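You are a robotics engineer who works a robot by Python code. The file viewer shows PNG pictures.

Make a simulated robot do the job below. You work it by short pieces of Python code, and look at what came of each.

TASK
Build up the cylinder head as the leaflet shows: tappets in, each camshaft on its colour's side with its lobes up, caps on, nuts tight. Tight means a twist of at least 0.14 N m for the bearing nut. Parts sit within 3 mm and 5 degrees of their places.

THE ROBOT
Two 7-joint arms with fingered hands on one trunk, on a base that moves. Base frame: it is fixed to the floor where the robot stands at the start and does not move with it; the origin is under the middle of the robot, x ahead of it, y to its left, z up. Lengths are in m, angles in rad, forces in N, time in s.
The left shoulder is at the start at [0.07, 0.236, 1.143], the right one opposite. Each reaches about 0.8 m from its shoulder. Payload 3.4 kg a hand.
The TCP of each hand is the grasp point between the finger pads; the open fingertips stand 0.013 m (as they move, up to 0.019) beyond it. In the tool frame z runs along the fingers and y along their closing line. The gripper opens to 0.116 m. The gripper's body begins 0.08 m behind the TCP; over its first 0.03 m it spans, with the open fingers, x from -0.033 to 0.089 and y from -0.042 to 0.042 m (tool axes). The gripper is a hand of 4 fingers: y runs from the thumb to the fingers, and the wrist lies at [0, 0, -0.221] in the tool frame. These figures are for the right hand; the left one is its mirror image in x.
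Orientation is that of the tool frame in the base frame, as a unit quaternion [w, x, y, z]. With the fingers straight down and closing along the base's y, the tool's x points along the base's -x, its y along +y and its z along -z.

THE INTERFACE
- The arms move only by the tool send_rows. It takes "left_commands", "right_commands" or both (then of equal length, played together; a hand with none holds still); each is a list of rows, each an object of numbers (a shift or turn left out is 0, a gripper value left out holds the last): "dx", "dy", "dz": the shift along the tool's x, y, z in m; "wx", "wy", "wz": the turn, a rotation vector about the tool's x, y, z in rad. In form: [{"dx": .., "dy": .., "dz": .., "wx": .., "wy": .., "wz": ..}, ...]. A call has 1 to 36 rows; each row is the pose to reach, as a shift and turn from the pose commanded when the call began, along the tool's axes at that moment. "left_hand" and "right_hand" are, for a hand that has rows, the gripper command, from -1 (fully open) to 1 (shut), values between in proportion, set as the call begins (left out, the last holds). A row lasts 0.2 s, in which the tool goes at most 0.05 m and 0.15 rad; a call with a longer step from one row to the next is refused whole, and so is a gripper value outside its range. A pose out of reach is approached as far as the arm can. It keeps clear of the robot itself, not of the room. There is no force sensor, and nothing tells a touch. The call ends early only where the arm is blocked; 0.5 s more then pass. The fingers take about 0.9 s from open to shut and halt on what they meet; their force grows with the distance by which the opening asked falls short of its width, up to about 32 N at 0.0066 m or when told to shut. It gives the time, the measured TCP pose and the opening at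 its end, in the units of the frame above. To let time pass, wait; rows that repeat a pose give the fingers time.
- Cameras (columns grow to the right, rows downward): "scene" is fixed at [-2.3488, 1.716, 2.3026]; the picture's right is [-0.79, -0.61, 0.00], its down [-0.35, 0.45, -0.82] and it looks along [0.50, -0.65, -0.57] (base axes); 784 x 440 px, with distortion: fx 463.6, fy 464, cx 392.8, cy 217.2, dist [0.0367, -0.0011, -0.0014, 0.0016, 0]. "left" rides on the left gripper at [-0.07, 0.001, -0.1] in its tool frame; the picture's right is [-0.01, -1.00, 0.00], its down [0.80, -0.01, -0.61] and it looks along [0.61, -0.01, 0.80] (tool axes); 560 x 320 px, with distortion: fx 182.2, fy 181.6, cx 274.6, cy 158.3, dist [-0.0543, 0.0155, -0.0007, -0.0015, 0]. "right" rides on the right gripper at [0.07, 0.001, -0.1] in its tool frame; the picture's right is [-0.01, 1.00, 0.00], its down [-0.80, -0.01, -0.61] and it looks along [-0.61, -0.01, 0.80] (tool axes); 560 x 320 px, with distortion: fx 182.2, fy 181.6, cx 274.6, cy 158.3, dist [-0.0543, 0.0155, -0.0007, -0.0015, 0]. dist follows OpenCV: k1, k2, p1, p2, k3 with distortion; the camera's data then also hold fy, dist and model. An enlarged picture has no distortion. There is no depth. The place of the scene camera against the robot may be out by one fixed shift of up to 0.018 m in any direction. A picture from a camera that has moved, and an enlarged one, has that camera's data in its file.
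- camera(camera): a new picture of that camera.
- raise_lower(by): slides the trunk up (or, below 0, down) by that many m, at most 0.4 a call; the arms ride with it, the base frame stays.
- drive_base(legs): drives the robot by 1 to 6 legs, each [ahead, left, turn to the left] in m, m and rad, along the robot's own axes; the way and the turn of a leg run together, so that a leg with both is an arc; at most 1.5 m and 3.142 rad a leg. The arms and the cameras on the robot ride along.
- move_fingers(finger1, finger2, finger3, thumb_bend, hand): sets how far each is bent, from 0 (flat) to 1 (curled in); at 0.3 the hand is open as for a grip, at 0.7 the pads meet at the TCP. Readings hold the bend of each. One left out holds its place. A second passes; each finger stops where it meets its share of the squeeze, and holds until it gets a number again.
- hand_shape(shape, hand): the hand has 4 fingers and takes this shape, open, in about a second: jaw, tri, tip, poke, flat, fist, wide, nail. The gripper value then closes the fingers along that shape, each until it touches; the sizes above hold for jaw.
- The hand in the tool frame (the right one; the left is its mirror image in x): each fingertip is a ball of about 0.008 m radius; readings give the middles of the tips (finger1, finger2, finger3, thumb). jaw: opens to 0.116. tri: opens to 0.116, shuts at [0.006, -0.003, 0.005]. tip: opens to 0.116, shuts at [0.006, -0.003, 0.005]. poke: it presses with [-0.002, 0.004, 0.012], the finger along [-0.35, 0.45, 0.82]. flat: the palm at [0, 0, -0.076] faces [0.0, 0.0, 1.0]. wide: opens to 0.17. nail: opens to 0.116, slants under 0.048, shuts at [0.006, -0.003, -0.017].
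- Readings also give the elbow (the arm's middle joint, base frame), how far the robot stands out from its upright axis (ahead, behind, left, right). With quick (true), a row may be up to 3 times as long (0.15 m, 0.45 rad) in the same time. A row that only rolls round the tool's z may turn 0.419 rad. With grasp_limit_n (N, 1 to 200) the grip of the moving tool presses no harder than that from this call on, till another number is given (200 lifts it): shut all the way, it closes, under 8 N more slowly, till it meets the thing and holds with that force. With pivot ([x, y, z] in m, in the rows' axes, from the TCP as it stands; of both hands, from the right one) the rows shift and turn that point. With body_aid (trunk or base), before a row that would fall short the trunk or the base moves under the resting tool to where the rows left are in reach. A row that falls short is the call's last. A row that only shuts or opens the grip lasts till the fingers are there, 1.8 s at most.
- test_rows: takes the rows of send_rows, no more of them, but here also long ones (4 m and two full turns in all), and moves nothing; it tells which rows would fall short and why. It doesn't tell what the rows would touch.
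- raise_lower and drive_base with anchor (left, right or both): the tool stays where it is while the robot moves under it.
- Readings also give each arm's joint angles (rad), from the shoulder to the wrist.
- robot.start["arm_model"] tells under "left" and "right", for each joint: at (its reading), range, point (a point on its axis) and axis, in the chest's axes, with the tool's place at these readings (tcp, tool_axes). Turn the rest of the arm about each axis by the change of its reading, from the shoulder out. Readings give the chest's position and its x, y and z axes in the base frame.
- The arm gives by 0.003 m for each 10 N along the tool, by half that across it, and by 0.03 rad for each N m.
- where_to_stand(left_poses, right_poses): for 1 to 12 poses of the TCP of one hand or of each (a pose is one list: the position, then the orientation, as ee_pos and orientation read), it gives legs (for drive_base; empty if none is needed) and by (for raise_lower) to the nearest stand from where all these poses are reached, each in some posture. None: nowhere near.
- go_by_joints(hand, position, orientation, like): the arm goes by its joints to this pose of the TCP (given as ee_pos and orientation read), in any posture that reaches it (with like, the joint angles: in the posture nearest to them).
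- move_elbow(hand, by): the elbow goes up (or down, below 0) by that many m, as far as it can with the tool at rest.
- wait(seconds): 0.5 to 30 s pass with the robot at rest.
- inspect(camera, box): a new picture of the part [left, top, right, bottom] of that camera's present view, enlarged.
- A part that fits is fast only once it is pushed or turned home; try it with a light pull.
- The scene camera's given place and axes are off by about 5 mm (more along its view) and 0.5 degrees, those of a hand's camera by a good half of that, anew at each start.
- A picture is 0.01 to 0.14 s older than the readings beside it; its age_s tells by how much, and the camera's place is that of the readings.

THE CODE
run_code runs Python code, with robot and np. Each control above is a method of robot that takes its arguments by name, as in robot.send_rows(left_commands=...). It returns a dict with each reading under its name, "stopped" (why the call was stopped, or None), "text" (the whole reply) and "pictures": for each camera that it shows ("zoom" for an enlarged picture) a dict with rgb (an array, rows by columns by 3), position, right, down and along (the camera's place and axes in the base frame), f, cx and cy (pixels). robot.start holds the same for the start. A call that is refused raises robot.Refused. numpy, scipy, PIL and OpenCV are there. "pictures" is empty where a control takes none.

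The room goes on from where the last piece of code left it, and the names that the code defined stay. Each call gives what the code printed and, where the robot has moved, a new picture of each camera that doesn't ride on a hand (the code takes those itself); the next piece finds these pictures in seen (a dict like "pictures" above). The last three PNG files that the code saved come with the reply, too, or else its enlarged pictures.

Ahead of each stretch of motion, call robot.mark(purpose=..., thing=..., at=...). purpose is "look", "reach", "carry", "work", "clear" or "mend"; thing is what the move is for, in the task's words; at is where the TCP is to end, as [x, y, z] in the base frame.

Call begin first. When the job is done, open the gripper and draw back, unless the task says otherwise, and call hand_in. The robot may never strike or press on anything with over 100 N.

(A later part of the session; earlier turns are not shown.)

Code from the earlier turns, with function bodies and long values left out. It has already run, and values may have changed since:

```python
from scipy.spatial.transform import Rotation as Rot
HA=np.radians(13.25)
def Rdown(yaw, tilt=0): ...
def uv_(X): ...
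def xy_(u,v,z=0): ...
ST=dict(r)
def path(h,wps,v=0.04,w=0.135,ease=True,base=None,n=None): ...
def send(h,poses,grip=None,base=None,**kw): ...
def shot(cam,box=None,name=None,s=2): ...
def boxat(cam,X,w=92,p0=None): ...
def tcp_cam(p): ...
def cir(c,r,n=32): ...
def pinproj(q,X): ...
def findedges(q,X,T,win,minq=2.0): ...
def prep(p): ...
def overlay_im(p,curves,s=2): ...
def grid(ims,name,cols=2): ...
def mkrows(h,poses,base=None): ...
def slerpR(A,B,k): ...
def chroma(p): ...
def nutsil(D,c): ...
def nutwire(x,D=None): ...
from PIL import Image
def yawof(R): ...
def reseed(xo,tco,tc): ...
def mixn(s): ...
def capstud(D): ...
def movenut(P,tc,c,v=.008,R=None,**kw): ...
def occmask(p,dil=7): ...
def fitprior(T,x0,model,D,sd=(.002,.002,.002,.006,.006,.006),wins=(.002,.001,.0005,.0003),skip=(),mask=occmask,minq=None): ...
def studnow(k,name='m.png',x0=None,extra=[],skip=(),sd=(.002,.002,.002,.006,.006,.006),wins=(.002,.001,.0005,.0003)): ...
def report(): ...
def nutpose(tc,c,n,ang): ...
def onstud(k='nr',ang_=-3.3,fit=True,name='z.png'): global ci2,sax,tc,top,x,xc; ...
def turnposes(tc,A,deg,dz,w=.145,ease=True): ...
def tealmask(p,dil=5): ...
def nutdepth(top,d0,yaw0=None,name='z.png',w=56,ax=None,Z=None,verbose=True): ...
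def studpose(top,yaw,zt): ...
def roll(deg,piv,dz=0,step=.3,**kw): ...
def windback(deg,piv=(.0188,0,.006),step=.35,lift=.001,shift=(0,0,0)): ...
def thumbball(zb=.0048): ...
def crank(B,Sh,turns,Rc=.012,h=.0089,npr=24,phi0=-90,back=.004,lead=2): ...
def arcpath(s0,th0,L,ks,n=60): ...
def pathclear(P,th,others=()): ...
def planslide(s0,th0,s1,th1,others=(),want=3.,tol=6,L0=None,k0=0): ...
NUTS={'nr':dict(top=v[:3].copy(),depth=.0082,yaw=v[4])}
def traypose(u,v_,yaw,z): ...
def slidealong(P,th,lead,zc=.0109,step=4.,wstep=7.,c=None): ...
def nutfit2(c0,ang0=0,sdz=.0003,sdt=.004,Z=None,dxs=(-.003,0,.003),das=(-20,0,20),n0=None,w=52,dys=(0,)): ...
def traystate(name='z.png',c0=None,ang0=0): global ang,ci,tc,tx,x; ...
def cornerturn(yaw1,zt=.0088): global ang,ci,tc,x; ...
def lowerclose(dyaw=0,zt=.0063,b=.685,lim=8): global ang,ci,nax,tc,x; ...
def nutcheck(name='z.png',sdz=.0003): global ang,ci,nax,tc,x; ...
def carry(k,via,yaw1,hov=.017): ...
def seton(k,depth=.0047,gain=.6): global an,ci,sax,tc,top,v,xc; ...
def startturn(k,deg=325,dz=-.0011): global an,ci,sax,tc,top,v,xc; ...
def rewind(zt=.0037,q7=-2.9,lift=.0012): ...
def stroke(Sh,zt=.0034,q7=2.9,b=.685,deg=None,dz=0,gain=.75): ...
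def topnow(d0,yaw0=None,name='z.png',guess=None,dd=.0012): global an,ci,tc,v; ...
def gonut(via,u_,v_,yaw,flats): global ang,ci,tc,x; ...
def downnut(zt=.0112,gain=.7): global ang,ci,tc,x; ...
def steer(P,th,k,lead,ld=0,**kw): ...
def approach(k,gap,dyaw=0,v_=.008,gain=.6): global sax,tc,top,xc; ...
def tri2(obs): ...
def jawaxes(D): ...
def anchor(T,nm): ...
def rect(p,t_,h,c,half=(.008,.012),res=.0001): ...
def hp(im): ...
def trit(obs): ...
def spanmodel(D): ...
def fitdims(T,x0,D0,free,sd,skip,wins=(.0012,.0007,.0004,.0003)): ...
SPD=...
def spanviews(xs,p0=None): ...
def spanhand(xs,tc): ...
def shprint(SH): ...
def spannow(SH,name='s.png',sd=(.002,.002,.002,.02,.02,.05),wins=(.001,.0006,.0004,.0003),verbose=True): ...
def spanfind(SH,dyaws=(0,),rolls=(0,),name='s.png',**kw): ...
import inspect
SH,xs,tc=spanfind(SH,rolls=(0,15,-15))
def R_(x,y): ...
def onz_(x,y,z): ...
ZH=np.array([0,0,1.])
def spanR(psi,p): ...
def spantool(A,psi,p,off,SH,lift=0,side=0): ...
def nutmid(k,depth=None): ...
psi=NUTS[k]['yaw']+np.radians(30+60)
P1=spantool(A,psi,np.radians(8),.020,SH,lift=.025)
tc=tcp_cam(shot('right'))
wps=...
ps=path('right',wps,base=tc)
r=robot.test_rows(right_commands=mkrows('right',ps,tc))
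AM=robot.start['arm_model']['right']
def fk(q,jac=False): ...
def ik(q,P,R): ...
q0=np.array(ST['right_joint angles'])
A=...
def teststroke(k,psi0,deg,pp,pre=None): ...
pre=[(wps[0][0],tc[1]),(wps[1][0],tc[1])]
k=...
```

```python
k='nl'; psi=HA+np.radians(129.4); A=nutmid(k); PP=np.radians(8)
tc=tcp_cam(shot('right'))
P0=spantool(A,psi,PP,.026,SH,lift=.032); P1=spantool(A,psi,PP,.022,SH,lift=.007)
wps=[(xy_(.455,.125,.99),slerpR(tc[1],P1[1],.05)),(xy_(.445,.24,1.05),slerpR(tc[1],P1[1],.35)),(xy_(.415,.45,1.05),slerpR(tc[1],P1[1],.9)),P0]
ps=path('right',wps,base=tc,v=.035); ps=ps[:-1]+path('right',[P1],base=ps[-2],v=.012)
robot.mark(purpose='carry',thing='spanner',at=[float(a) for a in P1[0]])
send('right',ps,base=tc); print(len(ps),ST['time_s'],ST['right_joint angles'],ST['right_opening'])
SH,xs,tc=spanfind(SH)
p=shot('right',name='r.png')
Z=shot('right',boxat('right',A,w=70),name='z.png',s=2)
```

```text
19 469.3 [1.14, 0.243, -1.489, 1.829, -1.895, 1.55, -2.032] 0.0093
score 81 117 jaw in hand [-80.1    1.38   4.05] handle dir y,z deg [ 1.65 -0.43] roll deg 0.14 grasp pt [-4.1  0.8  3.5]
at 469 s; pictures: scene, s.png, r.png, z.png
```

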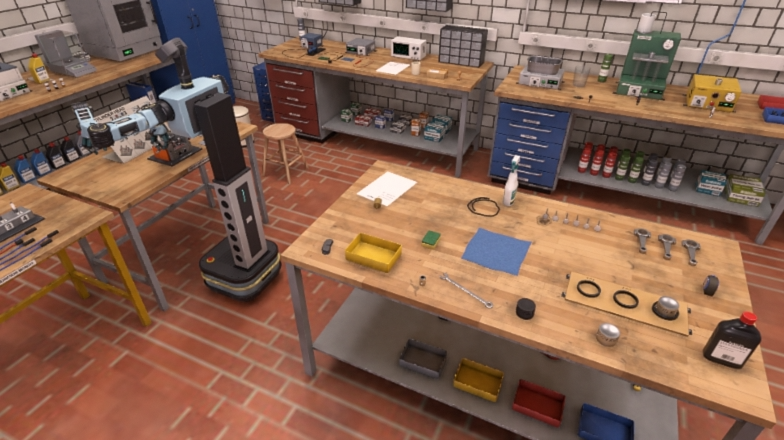

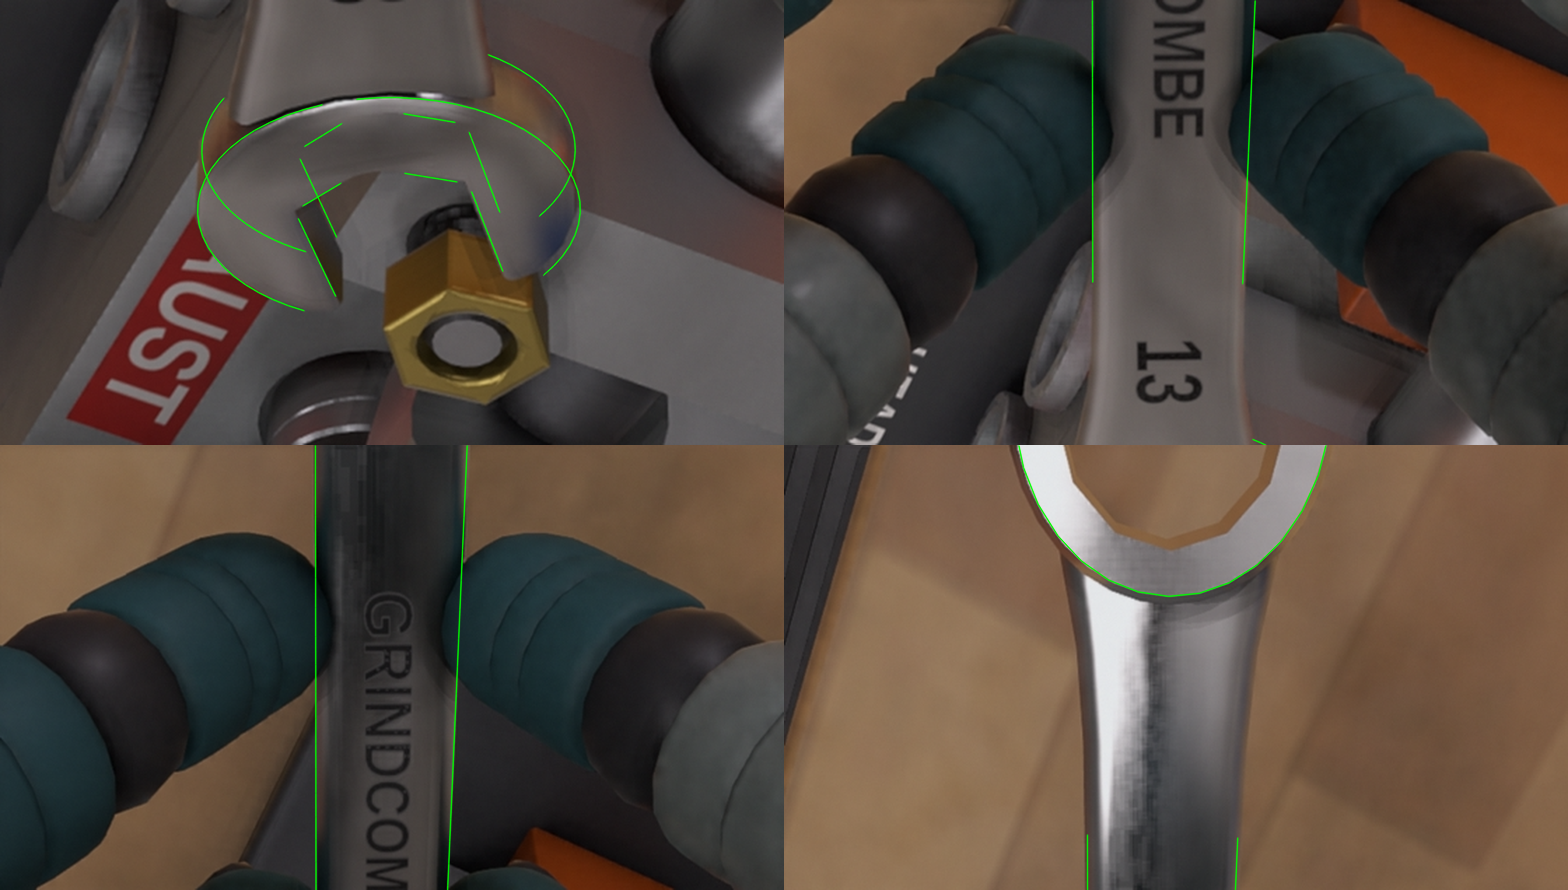

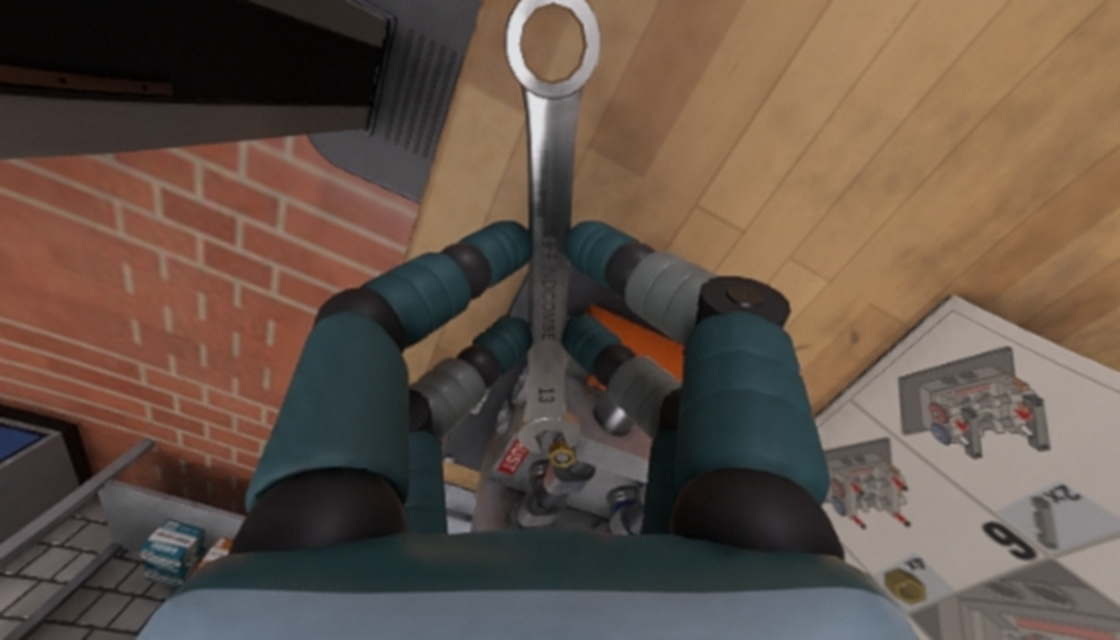

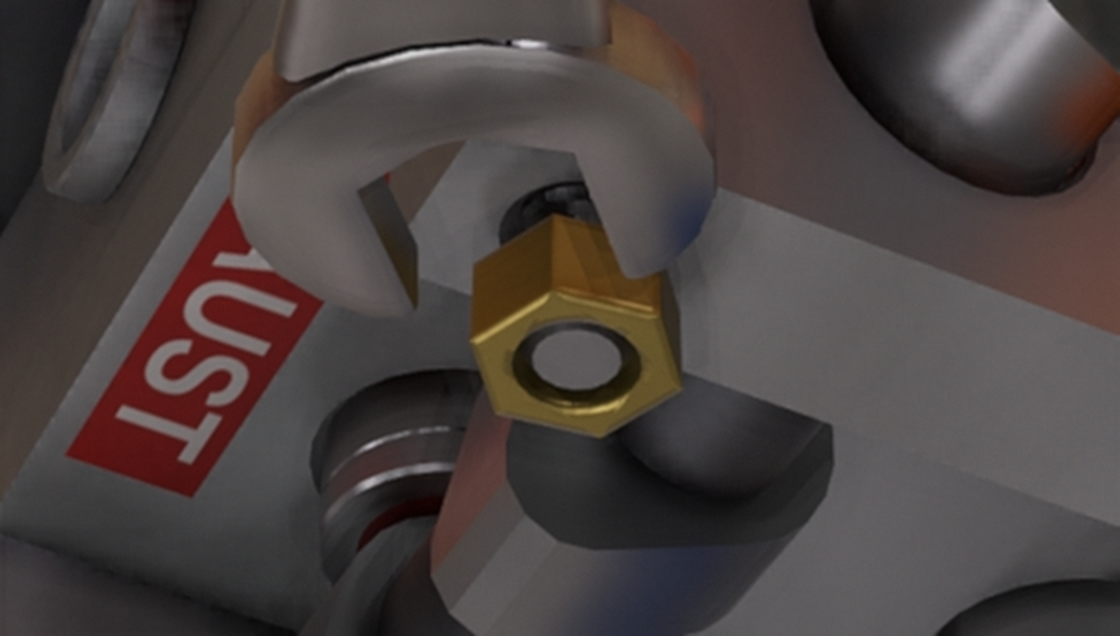

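```python
N=NUTS[k]
v,tc,ci,an=nutdepth(N['top'],N['depth'],N['yaw'],name='z.png')
print(uv_(v[:3]),uv_(N['top']),v[3],np.degrees(v[4]-HA))
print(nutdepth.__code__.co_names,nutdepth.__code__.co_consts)
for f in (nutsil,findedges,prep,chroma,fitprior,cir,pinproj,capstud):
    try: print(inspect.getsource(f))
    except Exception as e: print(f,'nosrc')
```

```text
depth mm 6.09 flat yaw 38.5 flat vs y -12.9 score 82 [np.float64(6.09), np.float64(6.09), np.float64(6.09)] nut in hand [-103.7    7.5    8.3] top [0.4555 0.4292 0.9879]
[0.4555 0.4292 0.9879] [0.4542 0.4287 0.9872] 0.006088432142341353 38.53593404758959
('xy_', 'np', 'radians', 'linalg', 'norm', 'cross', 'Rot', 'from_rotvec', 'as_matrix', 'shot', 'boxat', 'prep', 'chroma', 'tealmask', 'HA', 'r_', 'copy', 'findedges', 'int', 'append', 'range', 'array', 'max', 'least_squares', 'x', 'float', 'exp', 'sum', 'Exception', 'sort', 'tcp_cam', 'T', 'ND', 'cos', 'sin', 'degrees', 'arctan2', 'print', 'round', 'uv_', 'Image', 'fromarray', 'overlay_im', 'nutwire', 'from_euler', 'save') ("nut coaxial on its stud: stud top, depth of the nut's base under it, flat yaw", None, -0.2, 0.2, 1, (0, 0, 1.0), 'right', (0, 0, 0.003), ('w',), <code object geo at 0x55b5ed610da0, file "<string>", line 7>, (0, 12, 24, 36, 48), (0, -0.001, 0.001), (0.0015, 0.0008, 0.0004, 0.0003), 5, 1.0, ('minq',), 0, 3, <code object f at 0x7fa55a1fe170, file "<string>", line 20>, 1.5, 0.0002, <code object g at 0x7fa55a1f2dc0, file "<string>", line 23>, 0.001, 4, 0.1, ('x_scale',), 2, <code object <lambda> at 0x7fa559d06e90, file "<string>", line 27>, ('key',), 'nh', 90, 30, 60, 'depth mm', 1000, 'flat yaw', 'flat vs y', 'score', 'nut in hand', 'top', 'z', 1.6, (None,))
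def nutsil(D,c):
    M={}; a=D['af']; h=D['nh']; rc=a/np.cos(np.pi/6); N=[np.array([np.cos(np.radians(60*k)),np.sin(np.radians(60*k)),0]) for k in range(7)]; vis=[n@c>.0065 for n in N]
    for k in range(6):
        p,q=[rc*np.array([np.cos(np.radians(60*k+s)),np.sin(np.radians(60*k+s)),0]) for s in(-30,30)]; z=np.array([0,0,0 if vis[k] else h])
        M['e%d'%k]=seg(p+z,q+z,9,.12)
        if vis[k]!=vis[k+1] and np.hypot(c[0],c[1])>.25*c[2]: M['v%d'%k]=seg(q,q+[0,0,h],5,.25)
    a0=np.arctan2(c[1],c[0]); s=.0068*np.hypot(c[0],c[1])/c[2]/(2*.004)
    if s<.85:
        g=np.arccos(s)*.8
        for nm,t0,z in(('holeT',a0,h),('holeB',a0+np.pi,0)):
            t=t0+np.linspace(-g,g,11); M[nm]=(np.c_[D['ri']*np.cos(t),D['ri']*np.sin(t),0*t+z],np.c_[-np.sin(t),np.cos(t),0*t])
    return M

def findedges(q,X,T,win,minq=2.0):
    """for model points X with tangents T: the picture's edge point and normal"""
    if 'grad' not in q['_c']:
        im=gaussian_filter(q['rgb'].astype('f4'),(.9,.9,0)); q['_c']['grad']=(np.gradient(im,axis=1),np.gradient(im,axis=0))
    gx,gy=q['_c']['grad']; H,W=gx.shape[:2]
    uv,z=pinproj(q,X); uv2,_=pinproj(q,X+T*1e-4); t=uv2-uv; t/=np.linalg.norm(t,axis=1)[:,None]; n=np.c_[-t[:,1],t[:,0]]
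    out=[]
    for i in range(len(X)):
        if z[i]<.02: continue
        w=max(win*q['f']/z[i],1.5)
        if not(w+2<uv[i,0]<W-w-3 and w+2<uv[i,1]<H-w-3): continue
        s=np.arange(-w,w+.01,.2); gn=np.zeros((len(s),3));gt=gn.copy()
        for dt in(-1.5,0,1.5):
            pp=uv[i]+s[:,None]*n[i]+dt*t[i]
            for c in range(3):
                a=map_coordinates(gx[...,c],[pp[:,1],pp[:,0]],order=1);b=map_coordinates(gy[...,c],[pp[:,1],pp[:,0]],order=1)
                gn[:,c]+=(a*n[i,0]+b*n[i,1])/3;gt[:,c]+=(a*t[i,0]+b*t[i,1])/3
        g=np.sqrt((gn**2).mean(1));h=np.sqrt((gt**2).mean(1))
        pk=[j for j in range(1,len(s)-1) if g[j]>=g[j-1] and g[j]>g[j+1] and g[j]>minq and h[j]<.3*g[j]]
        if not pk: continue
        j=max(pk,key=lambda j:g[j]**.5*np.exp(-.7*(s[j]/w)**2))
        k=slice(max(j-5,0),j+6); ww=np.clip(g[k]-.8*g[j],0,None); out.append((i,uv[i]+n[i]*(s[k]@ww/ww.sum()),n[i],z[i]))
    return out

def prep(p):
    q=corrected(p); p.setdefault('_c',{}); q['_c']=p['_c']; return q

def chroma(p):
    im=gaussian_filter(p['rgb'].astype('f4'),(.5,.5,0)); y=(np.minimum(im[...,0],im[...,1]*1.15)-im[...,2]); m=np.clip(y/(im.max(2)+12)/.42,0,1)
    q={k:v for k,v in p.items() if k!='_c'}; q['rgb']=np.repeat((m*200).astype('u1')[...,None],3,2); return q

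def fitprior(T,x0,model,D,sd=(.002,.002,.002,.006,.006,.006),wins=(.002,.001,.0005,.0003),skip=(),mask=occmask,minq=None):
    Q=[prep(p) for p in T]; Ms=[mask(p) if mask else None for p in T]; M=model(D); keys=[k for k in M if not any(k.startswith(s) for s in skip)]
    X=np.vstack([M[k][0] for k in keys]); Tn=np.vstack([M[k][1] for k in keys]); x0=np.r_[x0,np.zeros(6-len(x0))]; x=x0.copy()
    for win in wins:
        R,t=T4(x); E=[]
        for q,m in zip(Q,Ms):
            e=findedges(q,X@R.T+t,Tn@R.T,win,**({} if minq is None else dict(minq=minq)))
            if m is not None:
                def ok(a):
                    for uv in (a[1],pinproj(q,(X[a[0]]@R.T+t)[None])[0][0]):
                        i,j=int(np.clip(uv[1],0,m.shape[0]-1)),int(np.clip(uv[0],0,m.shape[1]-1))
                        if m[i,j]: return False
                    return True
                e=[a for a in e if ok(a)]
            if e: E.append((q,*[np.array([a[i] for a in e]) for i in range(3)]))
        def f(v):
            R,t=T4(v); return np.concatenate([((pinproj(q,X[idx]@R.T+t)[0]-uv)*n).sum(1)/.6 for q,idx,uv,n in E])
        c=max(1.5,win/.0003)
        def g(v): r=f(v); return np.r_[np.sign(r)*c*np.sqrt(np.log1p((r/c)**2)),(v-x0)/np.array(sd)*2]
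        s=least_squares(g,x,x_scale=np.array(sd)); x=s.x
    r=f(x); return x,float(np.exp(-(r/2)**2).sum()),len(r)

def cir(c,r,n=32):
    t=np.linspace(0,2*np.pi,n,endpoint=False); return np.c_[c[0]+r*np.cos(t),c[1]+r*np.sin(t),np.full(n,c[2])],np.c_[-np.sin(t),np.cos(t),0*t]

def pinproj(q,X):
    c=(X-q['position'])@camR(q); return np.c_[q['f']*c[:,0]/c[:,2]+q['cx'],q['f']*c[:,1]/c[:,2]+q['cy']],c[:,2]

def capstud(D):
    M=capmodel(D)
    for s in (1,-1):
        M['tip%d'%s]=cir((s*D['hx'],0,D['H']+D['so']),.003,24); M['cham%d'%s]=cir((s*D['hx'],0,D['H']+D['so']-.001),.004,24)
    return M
at 469 s; pictures: z.png
```

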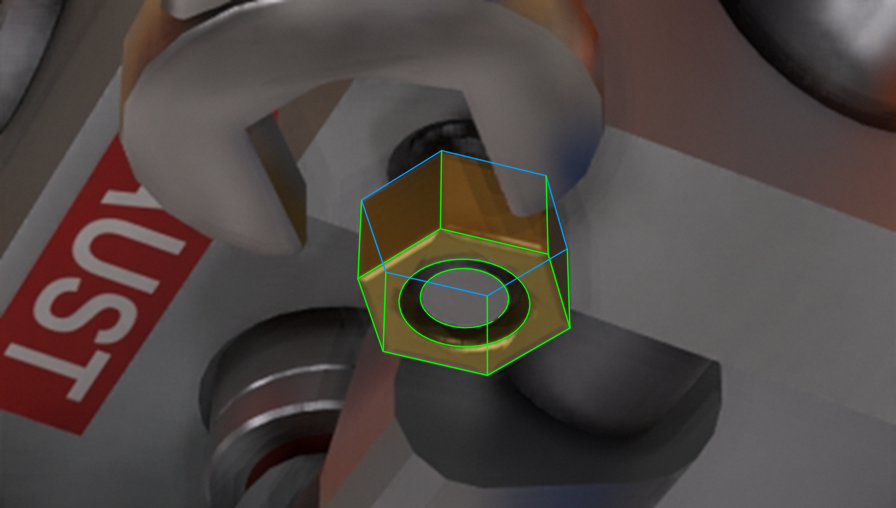

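```python
def wrap60(a): return (a+30)%60-30
def look(k,d0=None,yaw0=None,name='z.png',upd_=True,span=True):
    "spanner in hand, nut on stud, and the nut in the jaw's frame"
    global SH,xs,tc,v,REL
    N=NUTS[k]
    if span: SH,xs,tc=spanfind(SH,name=None)
    else: tc=tcp_cam(shot('right'))
    Z=shot('right',boxat('right',N['top']-[0,0,.004],w=56))
    v,tc,ci,an=nutdepth(N['top'],N['depth'] if d0 is None else d0,yaw0,name=None,Z=Z,verbose=False)
    Rs=tc[1]@SH[1]; o=tc[0]+tc[1]@SH[0]; m,n=jawaxes(SPD); mw=Rs@m; nw=Rs@n; mh=np.r_[mw[:2],0]/np.linalg.norm(mw[:2]); nh=np.cross(ZH,mh)
    psi=np.arctan2(-mh[1],-mh[0]); d=v[:3]-o; dy=wrap60(np.degrees(v[4]-psi)+30)
    REL=dict(off=d@mh,side=d@nh,psi=psi,dyaw=dy,h=(o+mw*.002)[2]-(v[2]-.010),pitch=-np.arcsin(mw[2]),roll=np.arcsin(nw[2]),o=o)
    print('nut %s top %s depth %.2f corner(table) %.1f | jaw psi %.1f: off %.2f side %.2f dyaw %.1f, mid-plane %.1f over cap, pitch %.1f roll %.1f'%(k,np.round(uv_(v[:3]),4),v[3]*1000,(np.degrees(v[4]-HA)+30)%60,np.degrees(psi-HA),REL['off']*1000,REL['side']*1000,dy,REL['h']*1000,np.degrees(REL['pitch']),np.degrees(REL['roll'])))
    if name:
        M=spanmodel(SPD); cs=[(M[a][0]@Rs.T+o,(255,0,255)) for a in M if a.startswith(('jawT','thrT','outT'))]
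        grid([overlay_im(Z,nutwire(np.r_[v[:3]-[0,0,v[3]],v[4]])+cs,1.4),np.array(Image.fromarray(Z['rgb']).resize((int(Z['rgb'].shape[1]*1.4),int(Z['rgb'].shape[0]*1.4)),Image.LANCZOS))],name)
    return REL
look('nl',name=None)
TOP=v[:3].copy(); TOP=(TOP+NUTS['nl']['top'])/2+0; 
psi=REL['psi']+np.radians(REL['dyaw']); A=np.r_[v[:2],v[2]-.010+.0072]
P=spantool(A,psi,PP,.0165,SH)
robot.mark(purpose='work',thing='bearing nut (near left)',at=[float(a) for a in P[0]])
send('right',path('right',[P],base=tc,v=.004),base=tc); look('nl');
```

```text
score 82 119 jaw in hand [-80.08   1.37   4.05] handle dir y,z deg [ 1.65 -0.46] roll deg 0.16 grasp pt [-4.   0.8  3.4]
nut nl top [0.4555 0.4293 0.9879] depth 6.08 corner(table) 8.9 | jaw psi 129.5: off 23.59 side 0.38 dyaw -0.7, mid-plane 14.3 over cap, pitch 7.9 roll -0.3
score 84 114 jaw in hand [-80.09   1.38   4.07] handle dir y,z deg [ 1.65 -0.46] roll deg 0.34 grasp pt [-4.   0.8  3.4]
nut nl top [0.455  0.4289 0.9878] depth 6.09 corner(table) 8.9 | jaw psi 128.5: off 17.06 side 0.15 dyaw 0.4, mid-plane 6.2 over cap, pitch 8.5 roll 0.0
at 471 s; pictures: scene, z.png
```

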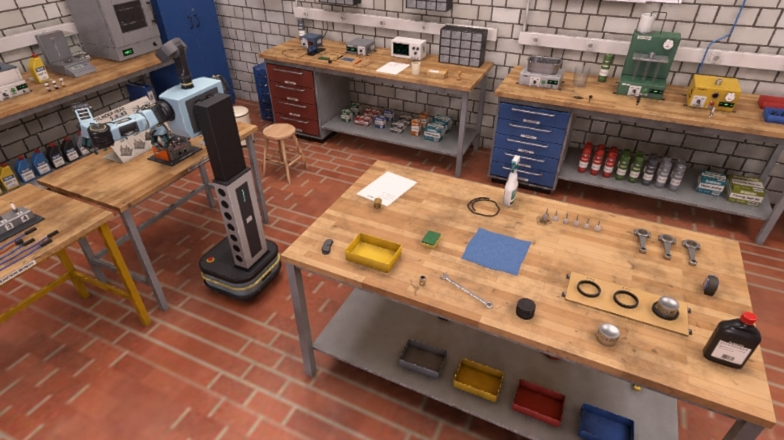

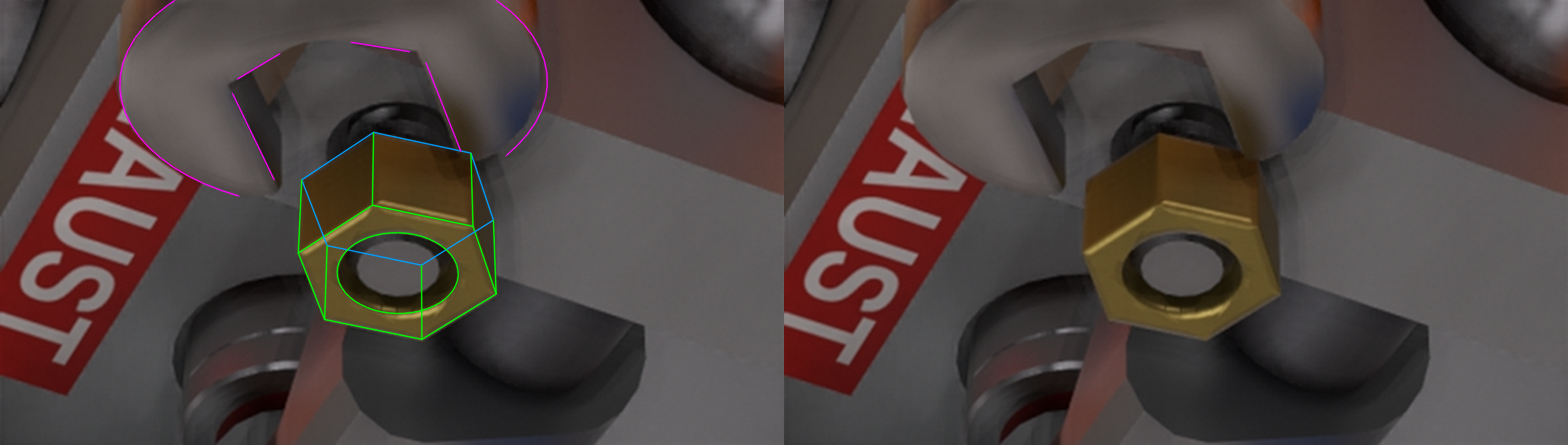

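```python
def insert(h=None,off=.002,steps=(.2,.42,.7,1.)):
    Rs,mh=spanR(REL['psi'],REL['pitch']); nh=np.cross(ZH,mh); d=mh*(REL['off']-off); e=nh*REL['side']+ZH*(0 if h is None else h-REL['h'])
    ps=[(tc[0]+d*s+e*min(1,s*5),tc[1]) for s in steps]; return ps
robot.mark(purpose='work',thing='bearing nut (near left)',at=[float(a) for a in insert()[-1][0]])
send('right',insert(h=.0066),base=tc); look('nl'); print(ST['right_fingertips'],ST['right_opening'])
```

```text
score 81 114 jaw in hand [-80.06   1.19   4.11] handle dir y,z deg [ 1.56 -0.57] roll deg -0.46 grasp pt [-4.   0.5  3.4]
nut nl top [0.454  0.4298 0.9893] depth 6.12 corner(table) 7.8 | jaw psi 128.6: off 1.24 side -0.41 dyaw -0.8, mid-plane 6.7 over cap, pitch 8.4 roll 0.8
[[0.018, 0.0135, 0.0034], [-0.0191, 0.0134, 0.0052], [-0.0181, -0.0136, 0.005], [0.0184, -0.0118, 0.0042]] 0.0099
at 472 s; pictures: scene, z.png
```

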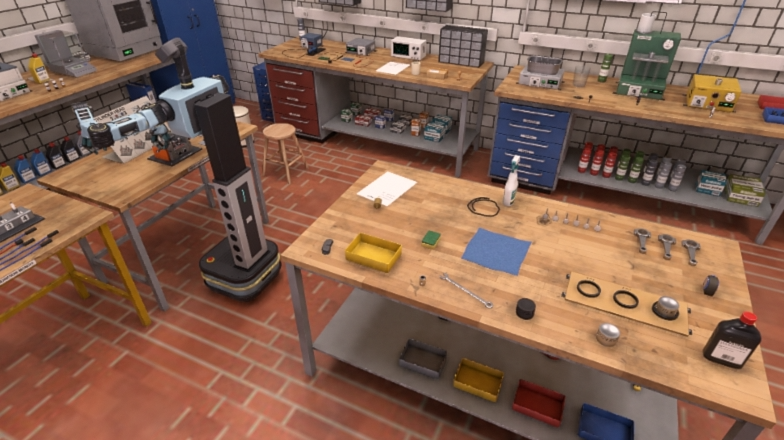

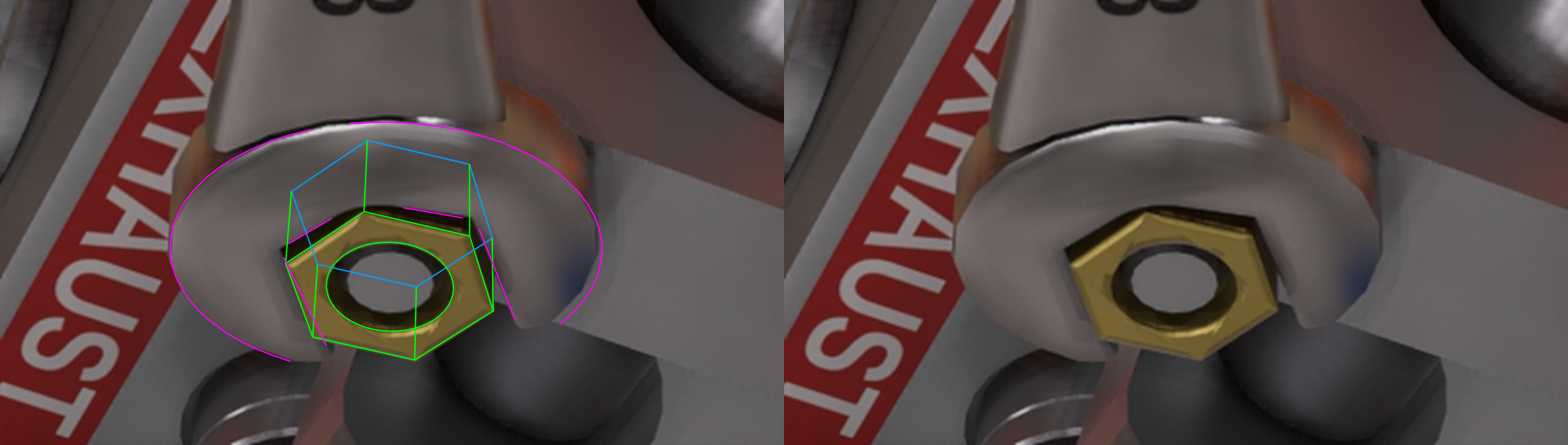

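```python
def axisnow(off=None,side=None):
    Rs,mh=spanR(REL['psi'],REL['pitch']); return REL['o']+mh*(REL['off'] if off is None else off)+np.cross(ZH,mh)*(REL['side'] if side is None else side)
A=axisnow(.0017,-.0003); ps=turnposes(tc,A,120,0)
robot.mark(purpose='work',thing='bearing nut (near left)',at=[float(a) for a in ps[-1][0]])
send('right',ps,base=tc); print(ST['time_s'],ST['right_joint angles'],ST['right_opening'])
NUTS['nl']['top']=np.r_[A[:2],.9878]; look('nl',d0=.0065);
```

```text
475.5 [1.016, 0.408, -1.265, 1.717, -2.194, 1.634, -0.291] 0.0102
score 80 116 jaw in hand [-80.34   0.93   4.35] handle dir y,z deg [ 1.5 -0.6] roll deg 0.73 grasp pt [-4.3  0.2  3.5]
nut nl top [0.4557 0.4281 0.9884] depth 6.15 corner(table) 11.4 | jaw psi 8.9: off 1.47 side 0.17 dyaw 2.5, mid-plane 5.7 over cap, pitch 8.8 roll 0.1
at 476 s; pictures: scene, z.png
```

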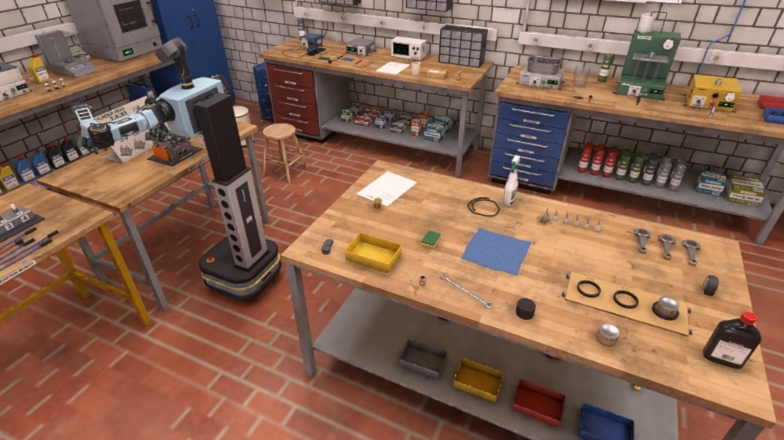

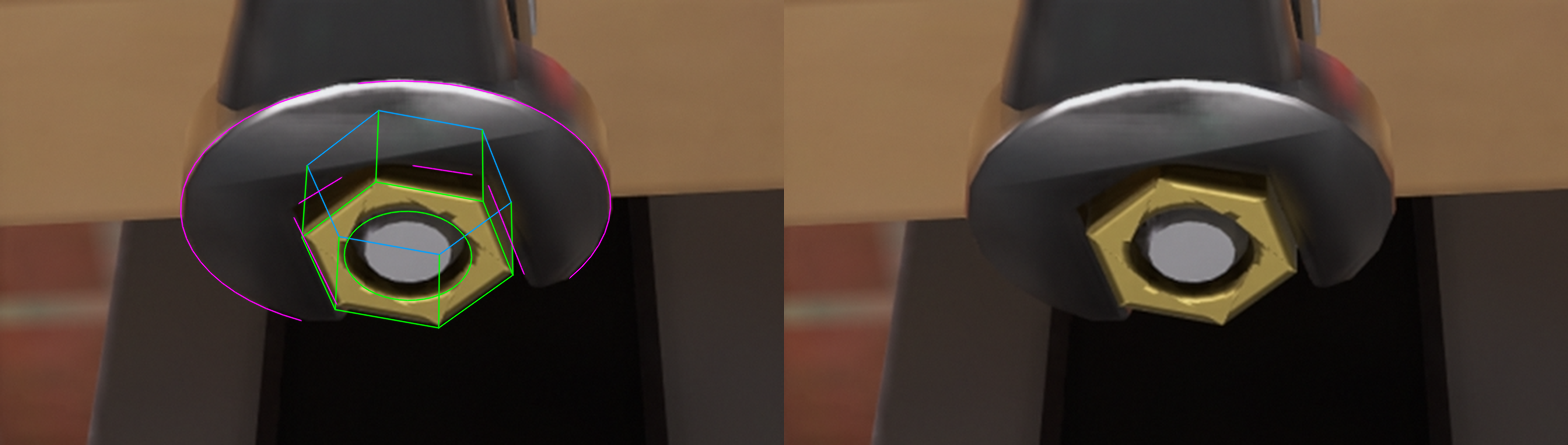

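```python
A=axisnow(.0017,0.0001); ps=turnposes(tc,A,150,0)
robot.mark(purpose='work',thing='bearing nut (near left)',at=[float(a) for a in ps[-1][0]])
send('right',ps,base=tc); print(ST['time_s'],ST['right_joint angles'],ST['right_opening'])
look('nl',d0=.0068);
```

```text
480.0 [0.977, 0.546, -1.372, 2.105, -1.96, 1.798, 2.627] 0.0102
score 77 113 jaw in hand [-80.1    1.18   4.74] handle dir y,z deg [ 1.53 -0.26] roll deg 1.34 grasp pt [-4.1  0.5  4.3]
nut nl top [0.4541 0.428  0.9891] depth 7.12 corner(table) 41.5 | jaw psi -140.8: off 0.32 side 0.21 dyaw 2.3, mid-plane 4.5 over cap, pitch 8.7 roll -0.5
at 480 s; pictures: scene, z.png
```

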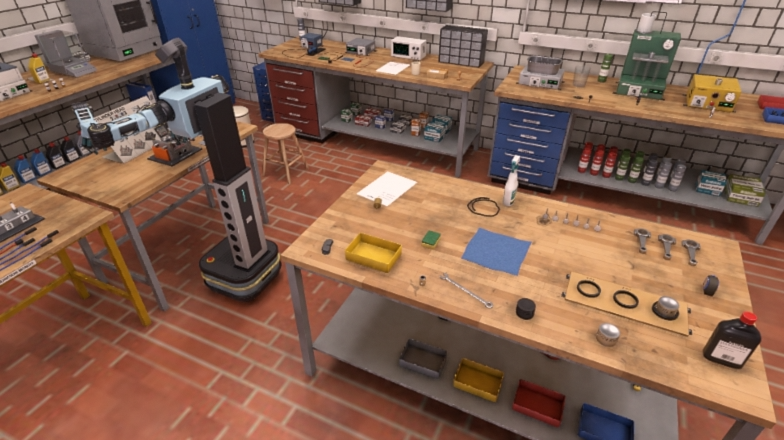

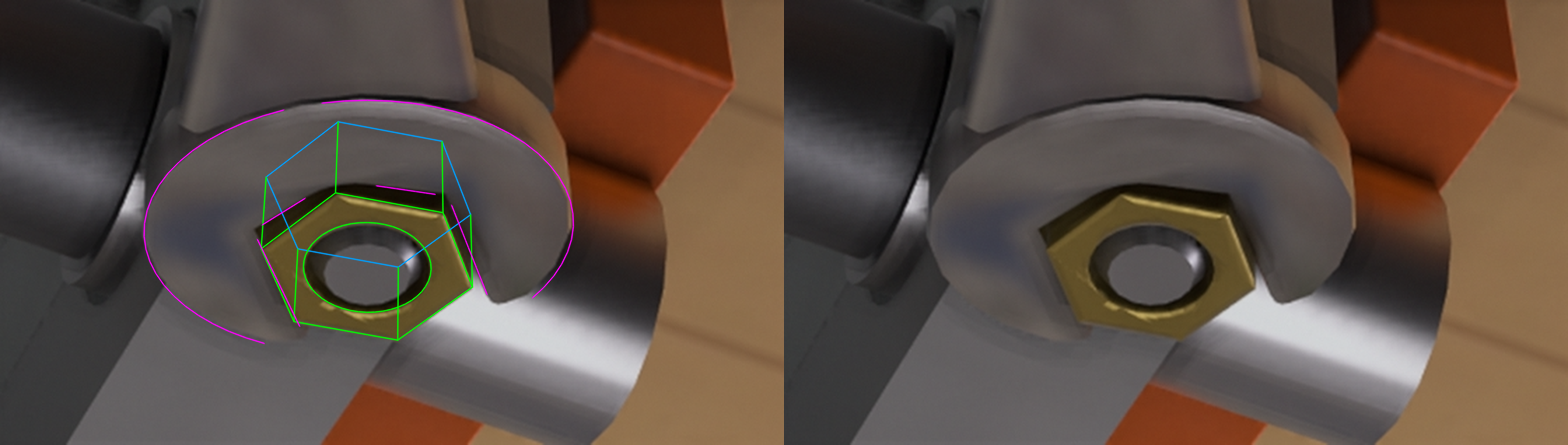

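```python
def tiltyaw(R):
    z=-R[:,2]; ax=np.cross(ZH,z); s=np.linalg.norm(ax); w=ax/s*np.arcsin(s) if s>1e-9 else np.zeros(3); return w,yawof(Rot.from_rotvec(-w).as_matrix()@R)
def swingposes(P1,lift=.020,turn=None,wmax=.42,out=.0135):
    "draw the jaw off the nut, lift, spin the hand anticlockwise, land at P1"
    Rs,mh=spanR(REL['psi'],REL['pitch']); d=out-REL['off']
    ps=[(tc[0]-mh*d*s,tc[1]) for s in (.25,.65)]+[(tc[0]-mh*(d+.002)+ZH*.001,tc[1]),(tc[0]-mh*(d+.007)+ZH*lift*.55,tc[1])]
    a=tc[0]-mh*(d+.009)+ZH*lift; b=P1[0]+ZH*lift; w0,y0=tiltyaw(tc[1]); w1,y1=tiltyaw(P1[1]); dy=(y1-y0)%(2*np.pi) if turn is None else turn+((y1-y0-turn+np.pi)%(2*np.pi)-np.pi)
    n=int(np.ceil(max(abs(dy)/wmax,np.linalg.norm(b-a)/.04)+2.2)); wt=np.ones(n); wt[0]=.25; wt[1]=.7; wt[-2]=.65; wt[-1]=.2
    for s in np.cumsum(wt)/wt.sum(): ps.append((a+(b-a)*s,Rot.from_rotvec(w0+(w1-w0)*s).as_matrix()@Rdown(y0+dy*s)))
    ps[-1]=(P1[0]+ZH*lift*.8,P1[1]); ps+=[(P1[0]+ZH*lift*s,P1[1]) for s in (.38,.1,0)]
    return ps
NUTS['nl'].update(depth=.00705,top=xy_(.4549,.4288,.9880))
psi=HA+np.radians(161.3); A=NUTS['nl']['top']+[0,0,-.010+.0066]; P1=spantool(A,psi,PP,.018,SH); ps=swingposes(P1)
print(len(ps),robot.test_rows(right_commands=mkrows('right',ps,tc))['text'][:200])
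robot.mark(purpose='work',thing='bearing nut (near left)',at=[float(a) for a in P1[0]])
send('right',ps,base=tc,quick=True); print(ST['time_s'],ST['right_joint angles'],ST['right_opening'])
look('nl');
```

```text
22 every row is in reach
right fingertips at the last pose, as now bent (base frame): [[0.238, 0.568, 0.998], [0.273, 0.554, 0.994], [0.264, 0.531, 0.994], [0.229, 0.544, 1.0]]
484.7 [1.326, 0.365, -1.702, 2.011, -1.768, 1.395, -2.471] 0.0002
score 9 14 jaw in hand [-79.51   1.72   2.85] handle dir y,z deg [ 1.38 -0.28] roll deg 2.78 grasp pt [-3.5  0.8  2.3]
nut nl top [0.4551 0.4296 0.9877] depth 7.03 corner(table) 41.8 | jaw psi 161.3: off 18.43 side -1.39 dyaw 0.4, mid-plane 9.3 over cap, pitch 8.3 roll -0.9
at 485 s; pictures: scene, z.png
```

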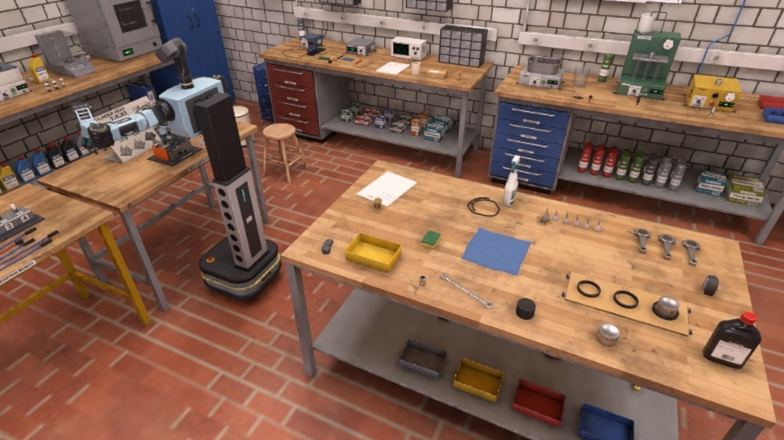

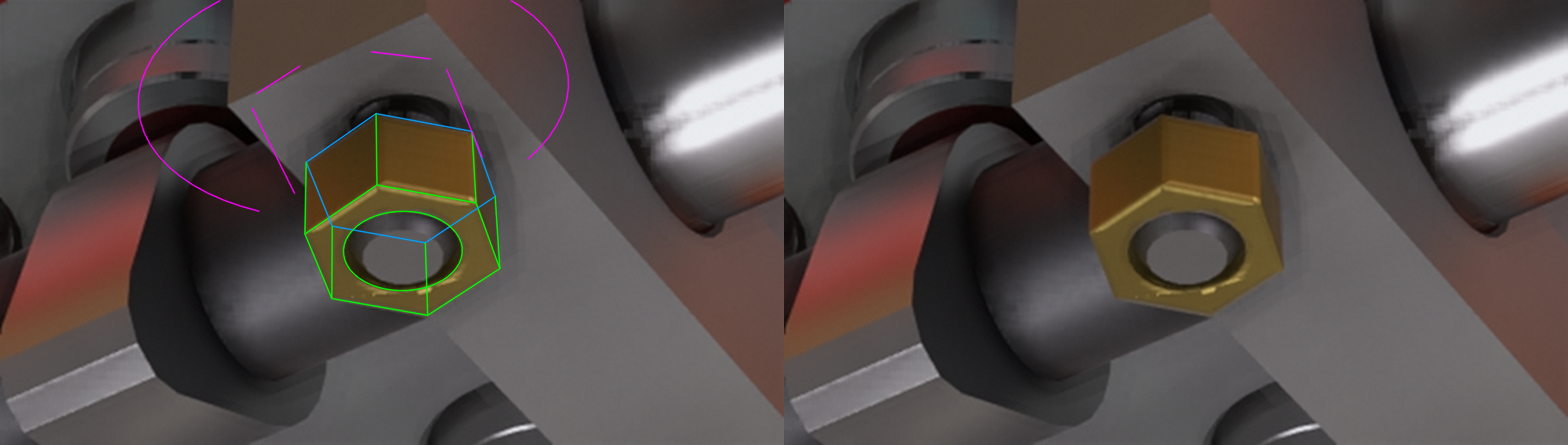

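```python
p=shot('right',name='r.png',s=2.5)
PS=shot('scene',(120,115,230,177),name='sc.png',s=2)
PL=shot('left',name='l.png',s=2)
```

```text
at 485 s; pictures: r.png, sc.png, l.png
```

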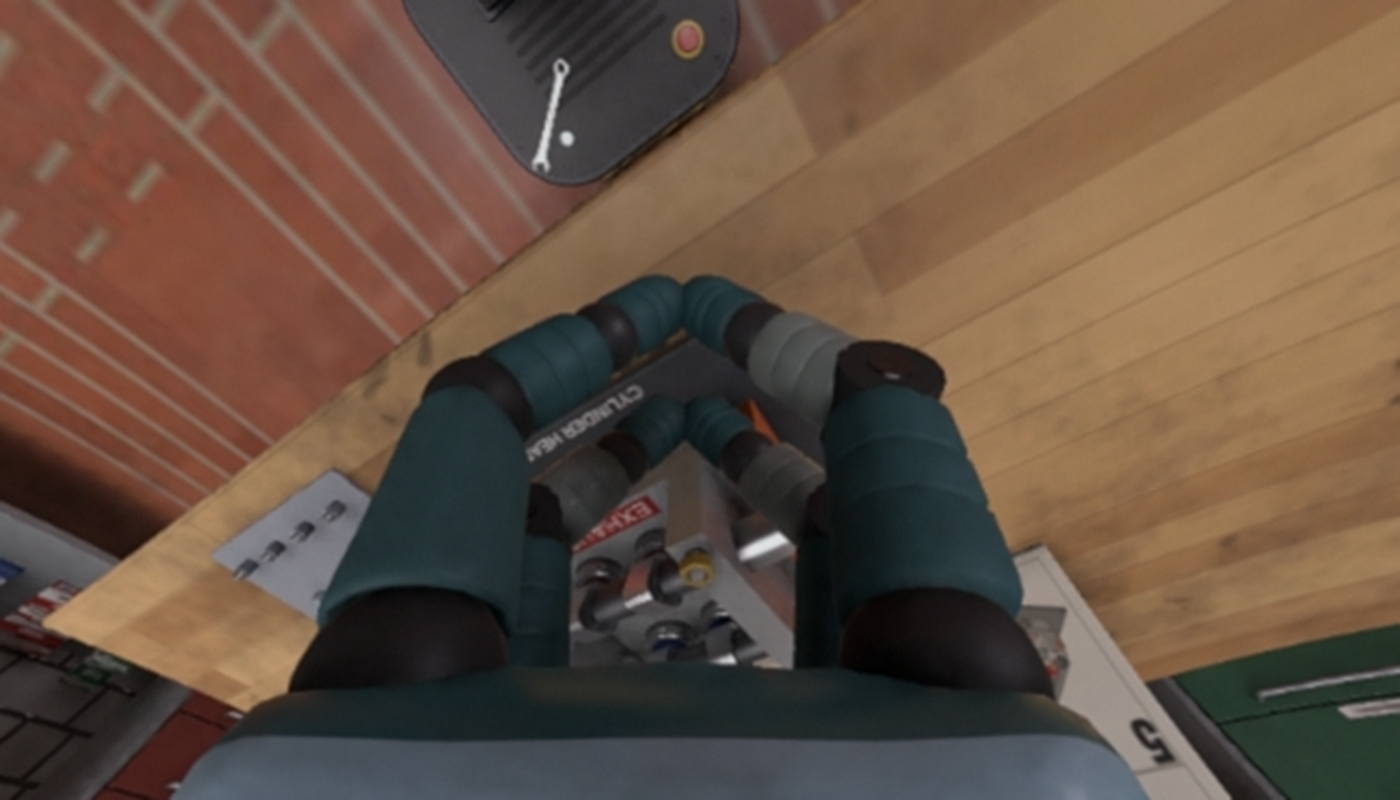

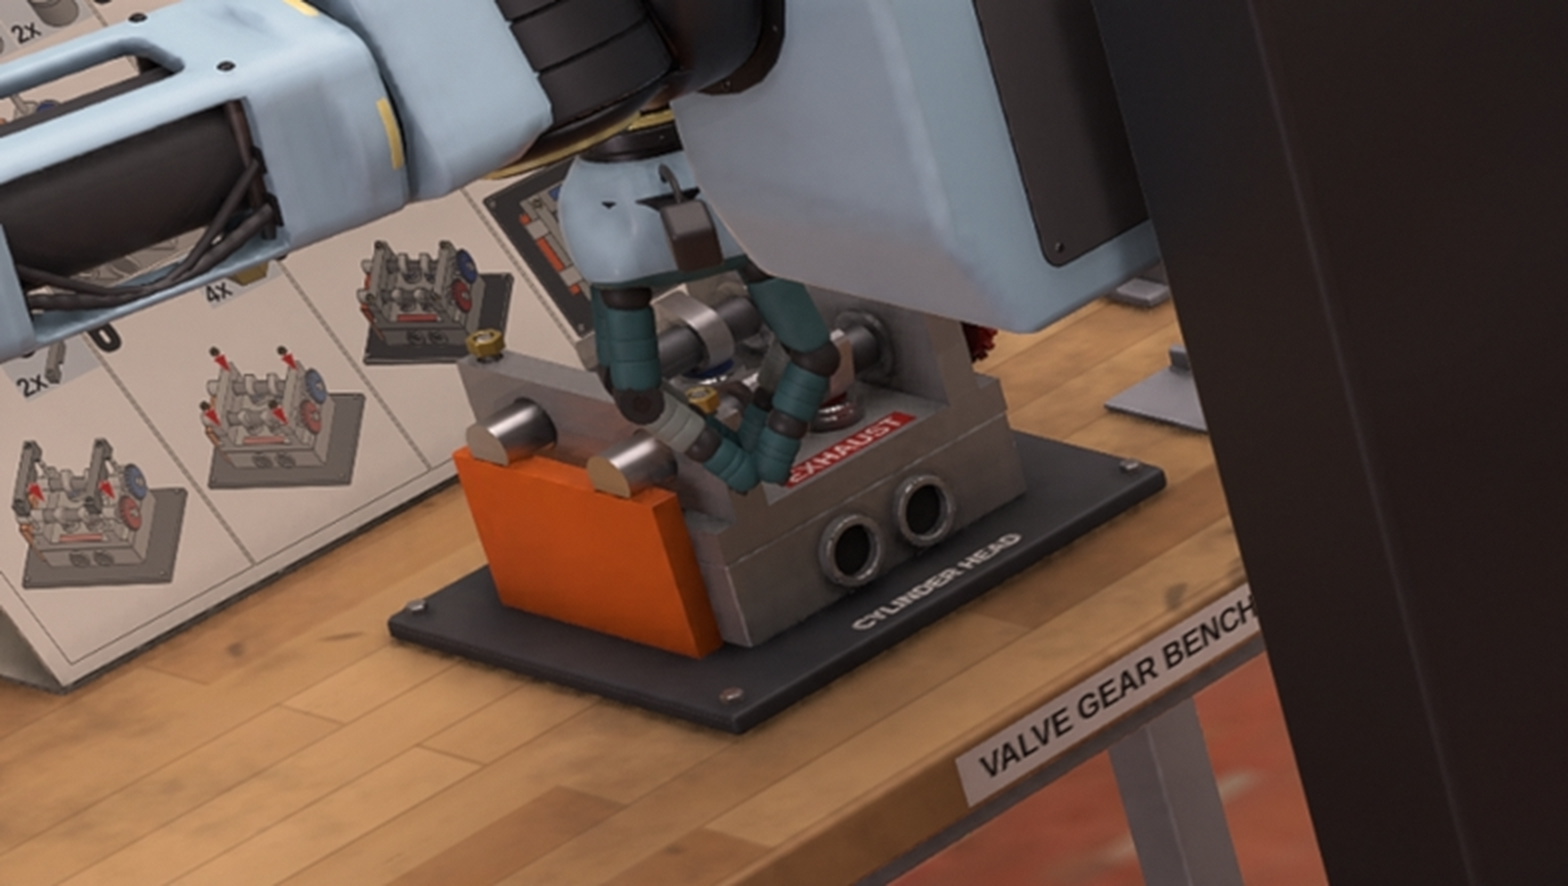

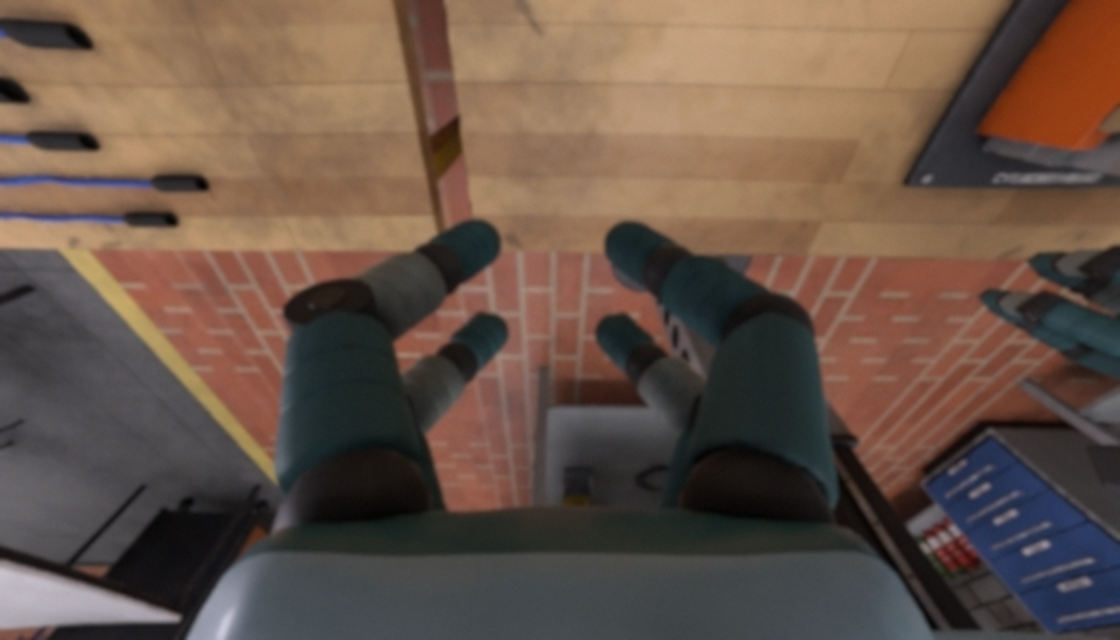

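```python
PR=shot('right',(150,0,310,91),name='r.png',s=2.5)
PS=shot('scene',(180,225,320,304),name='sc.png',s=2)
print(ST['robot x, y, heading'],ST['stands out'])
```

```text
[-0.0375, 0.4659, 0.232] [0.478, 0.263, 0.574, 0.361]
at 485 s; pictures: r.png, sc.png
```

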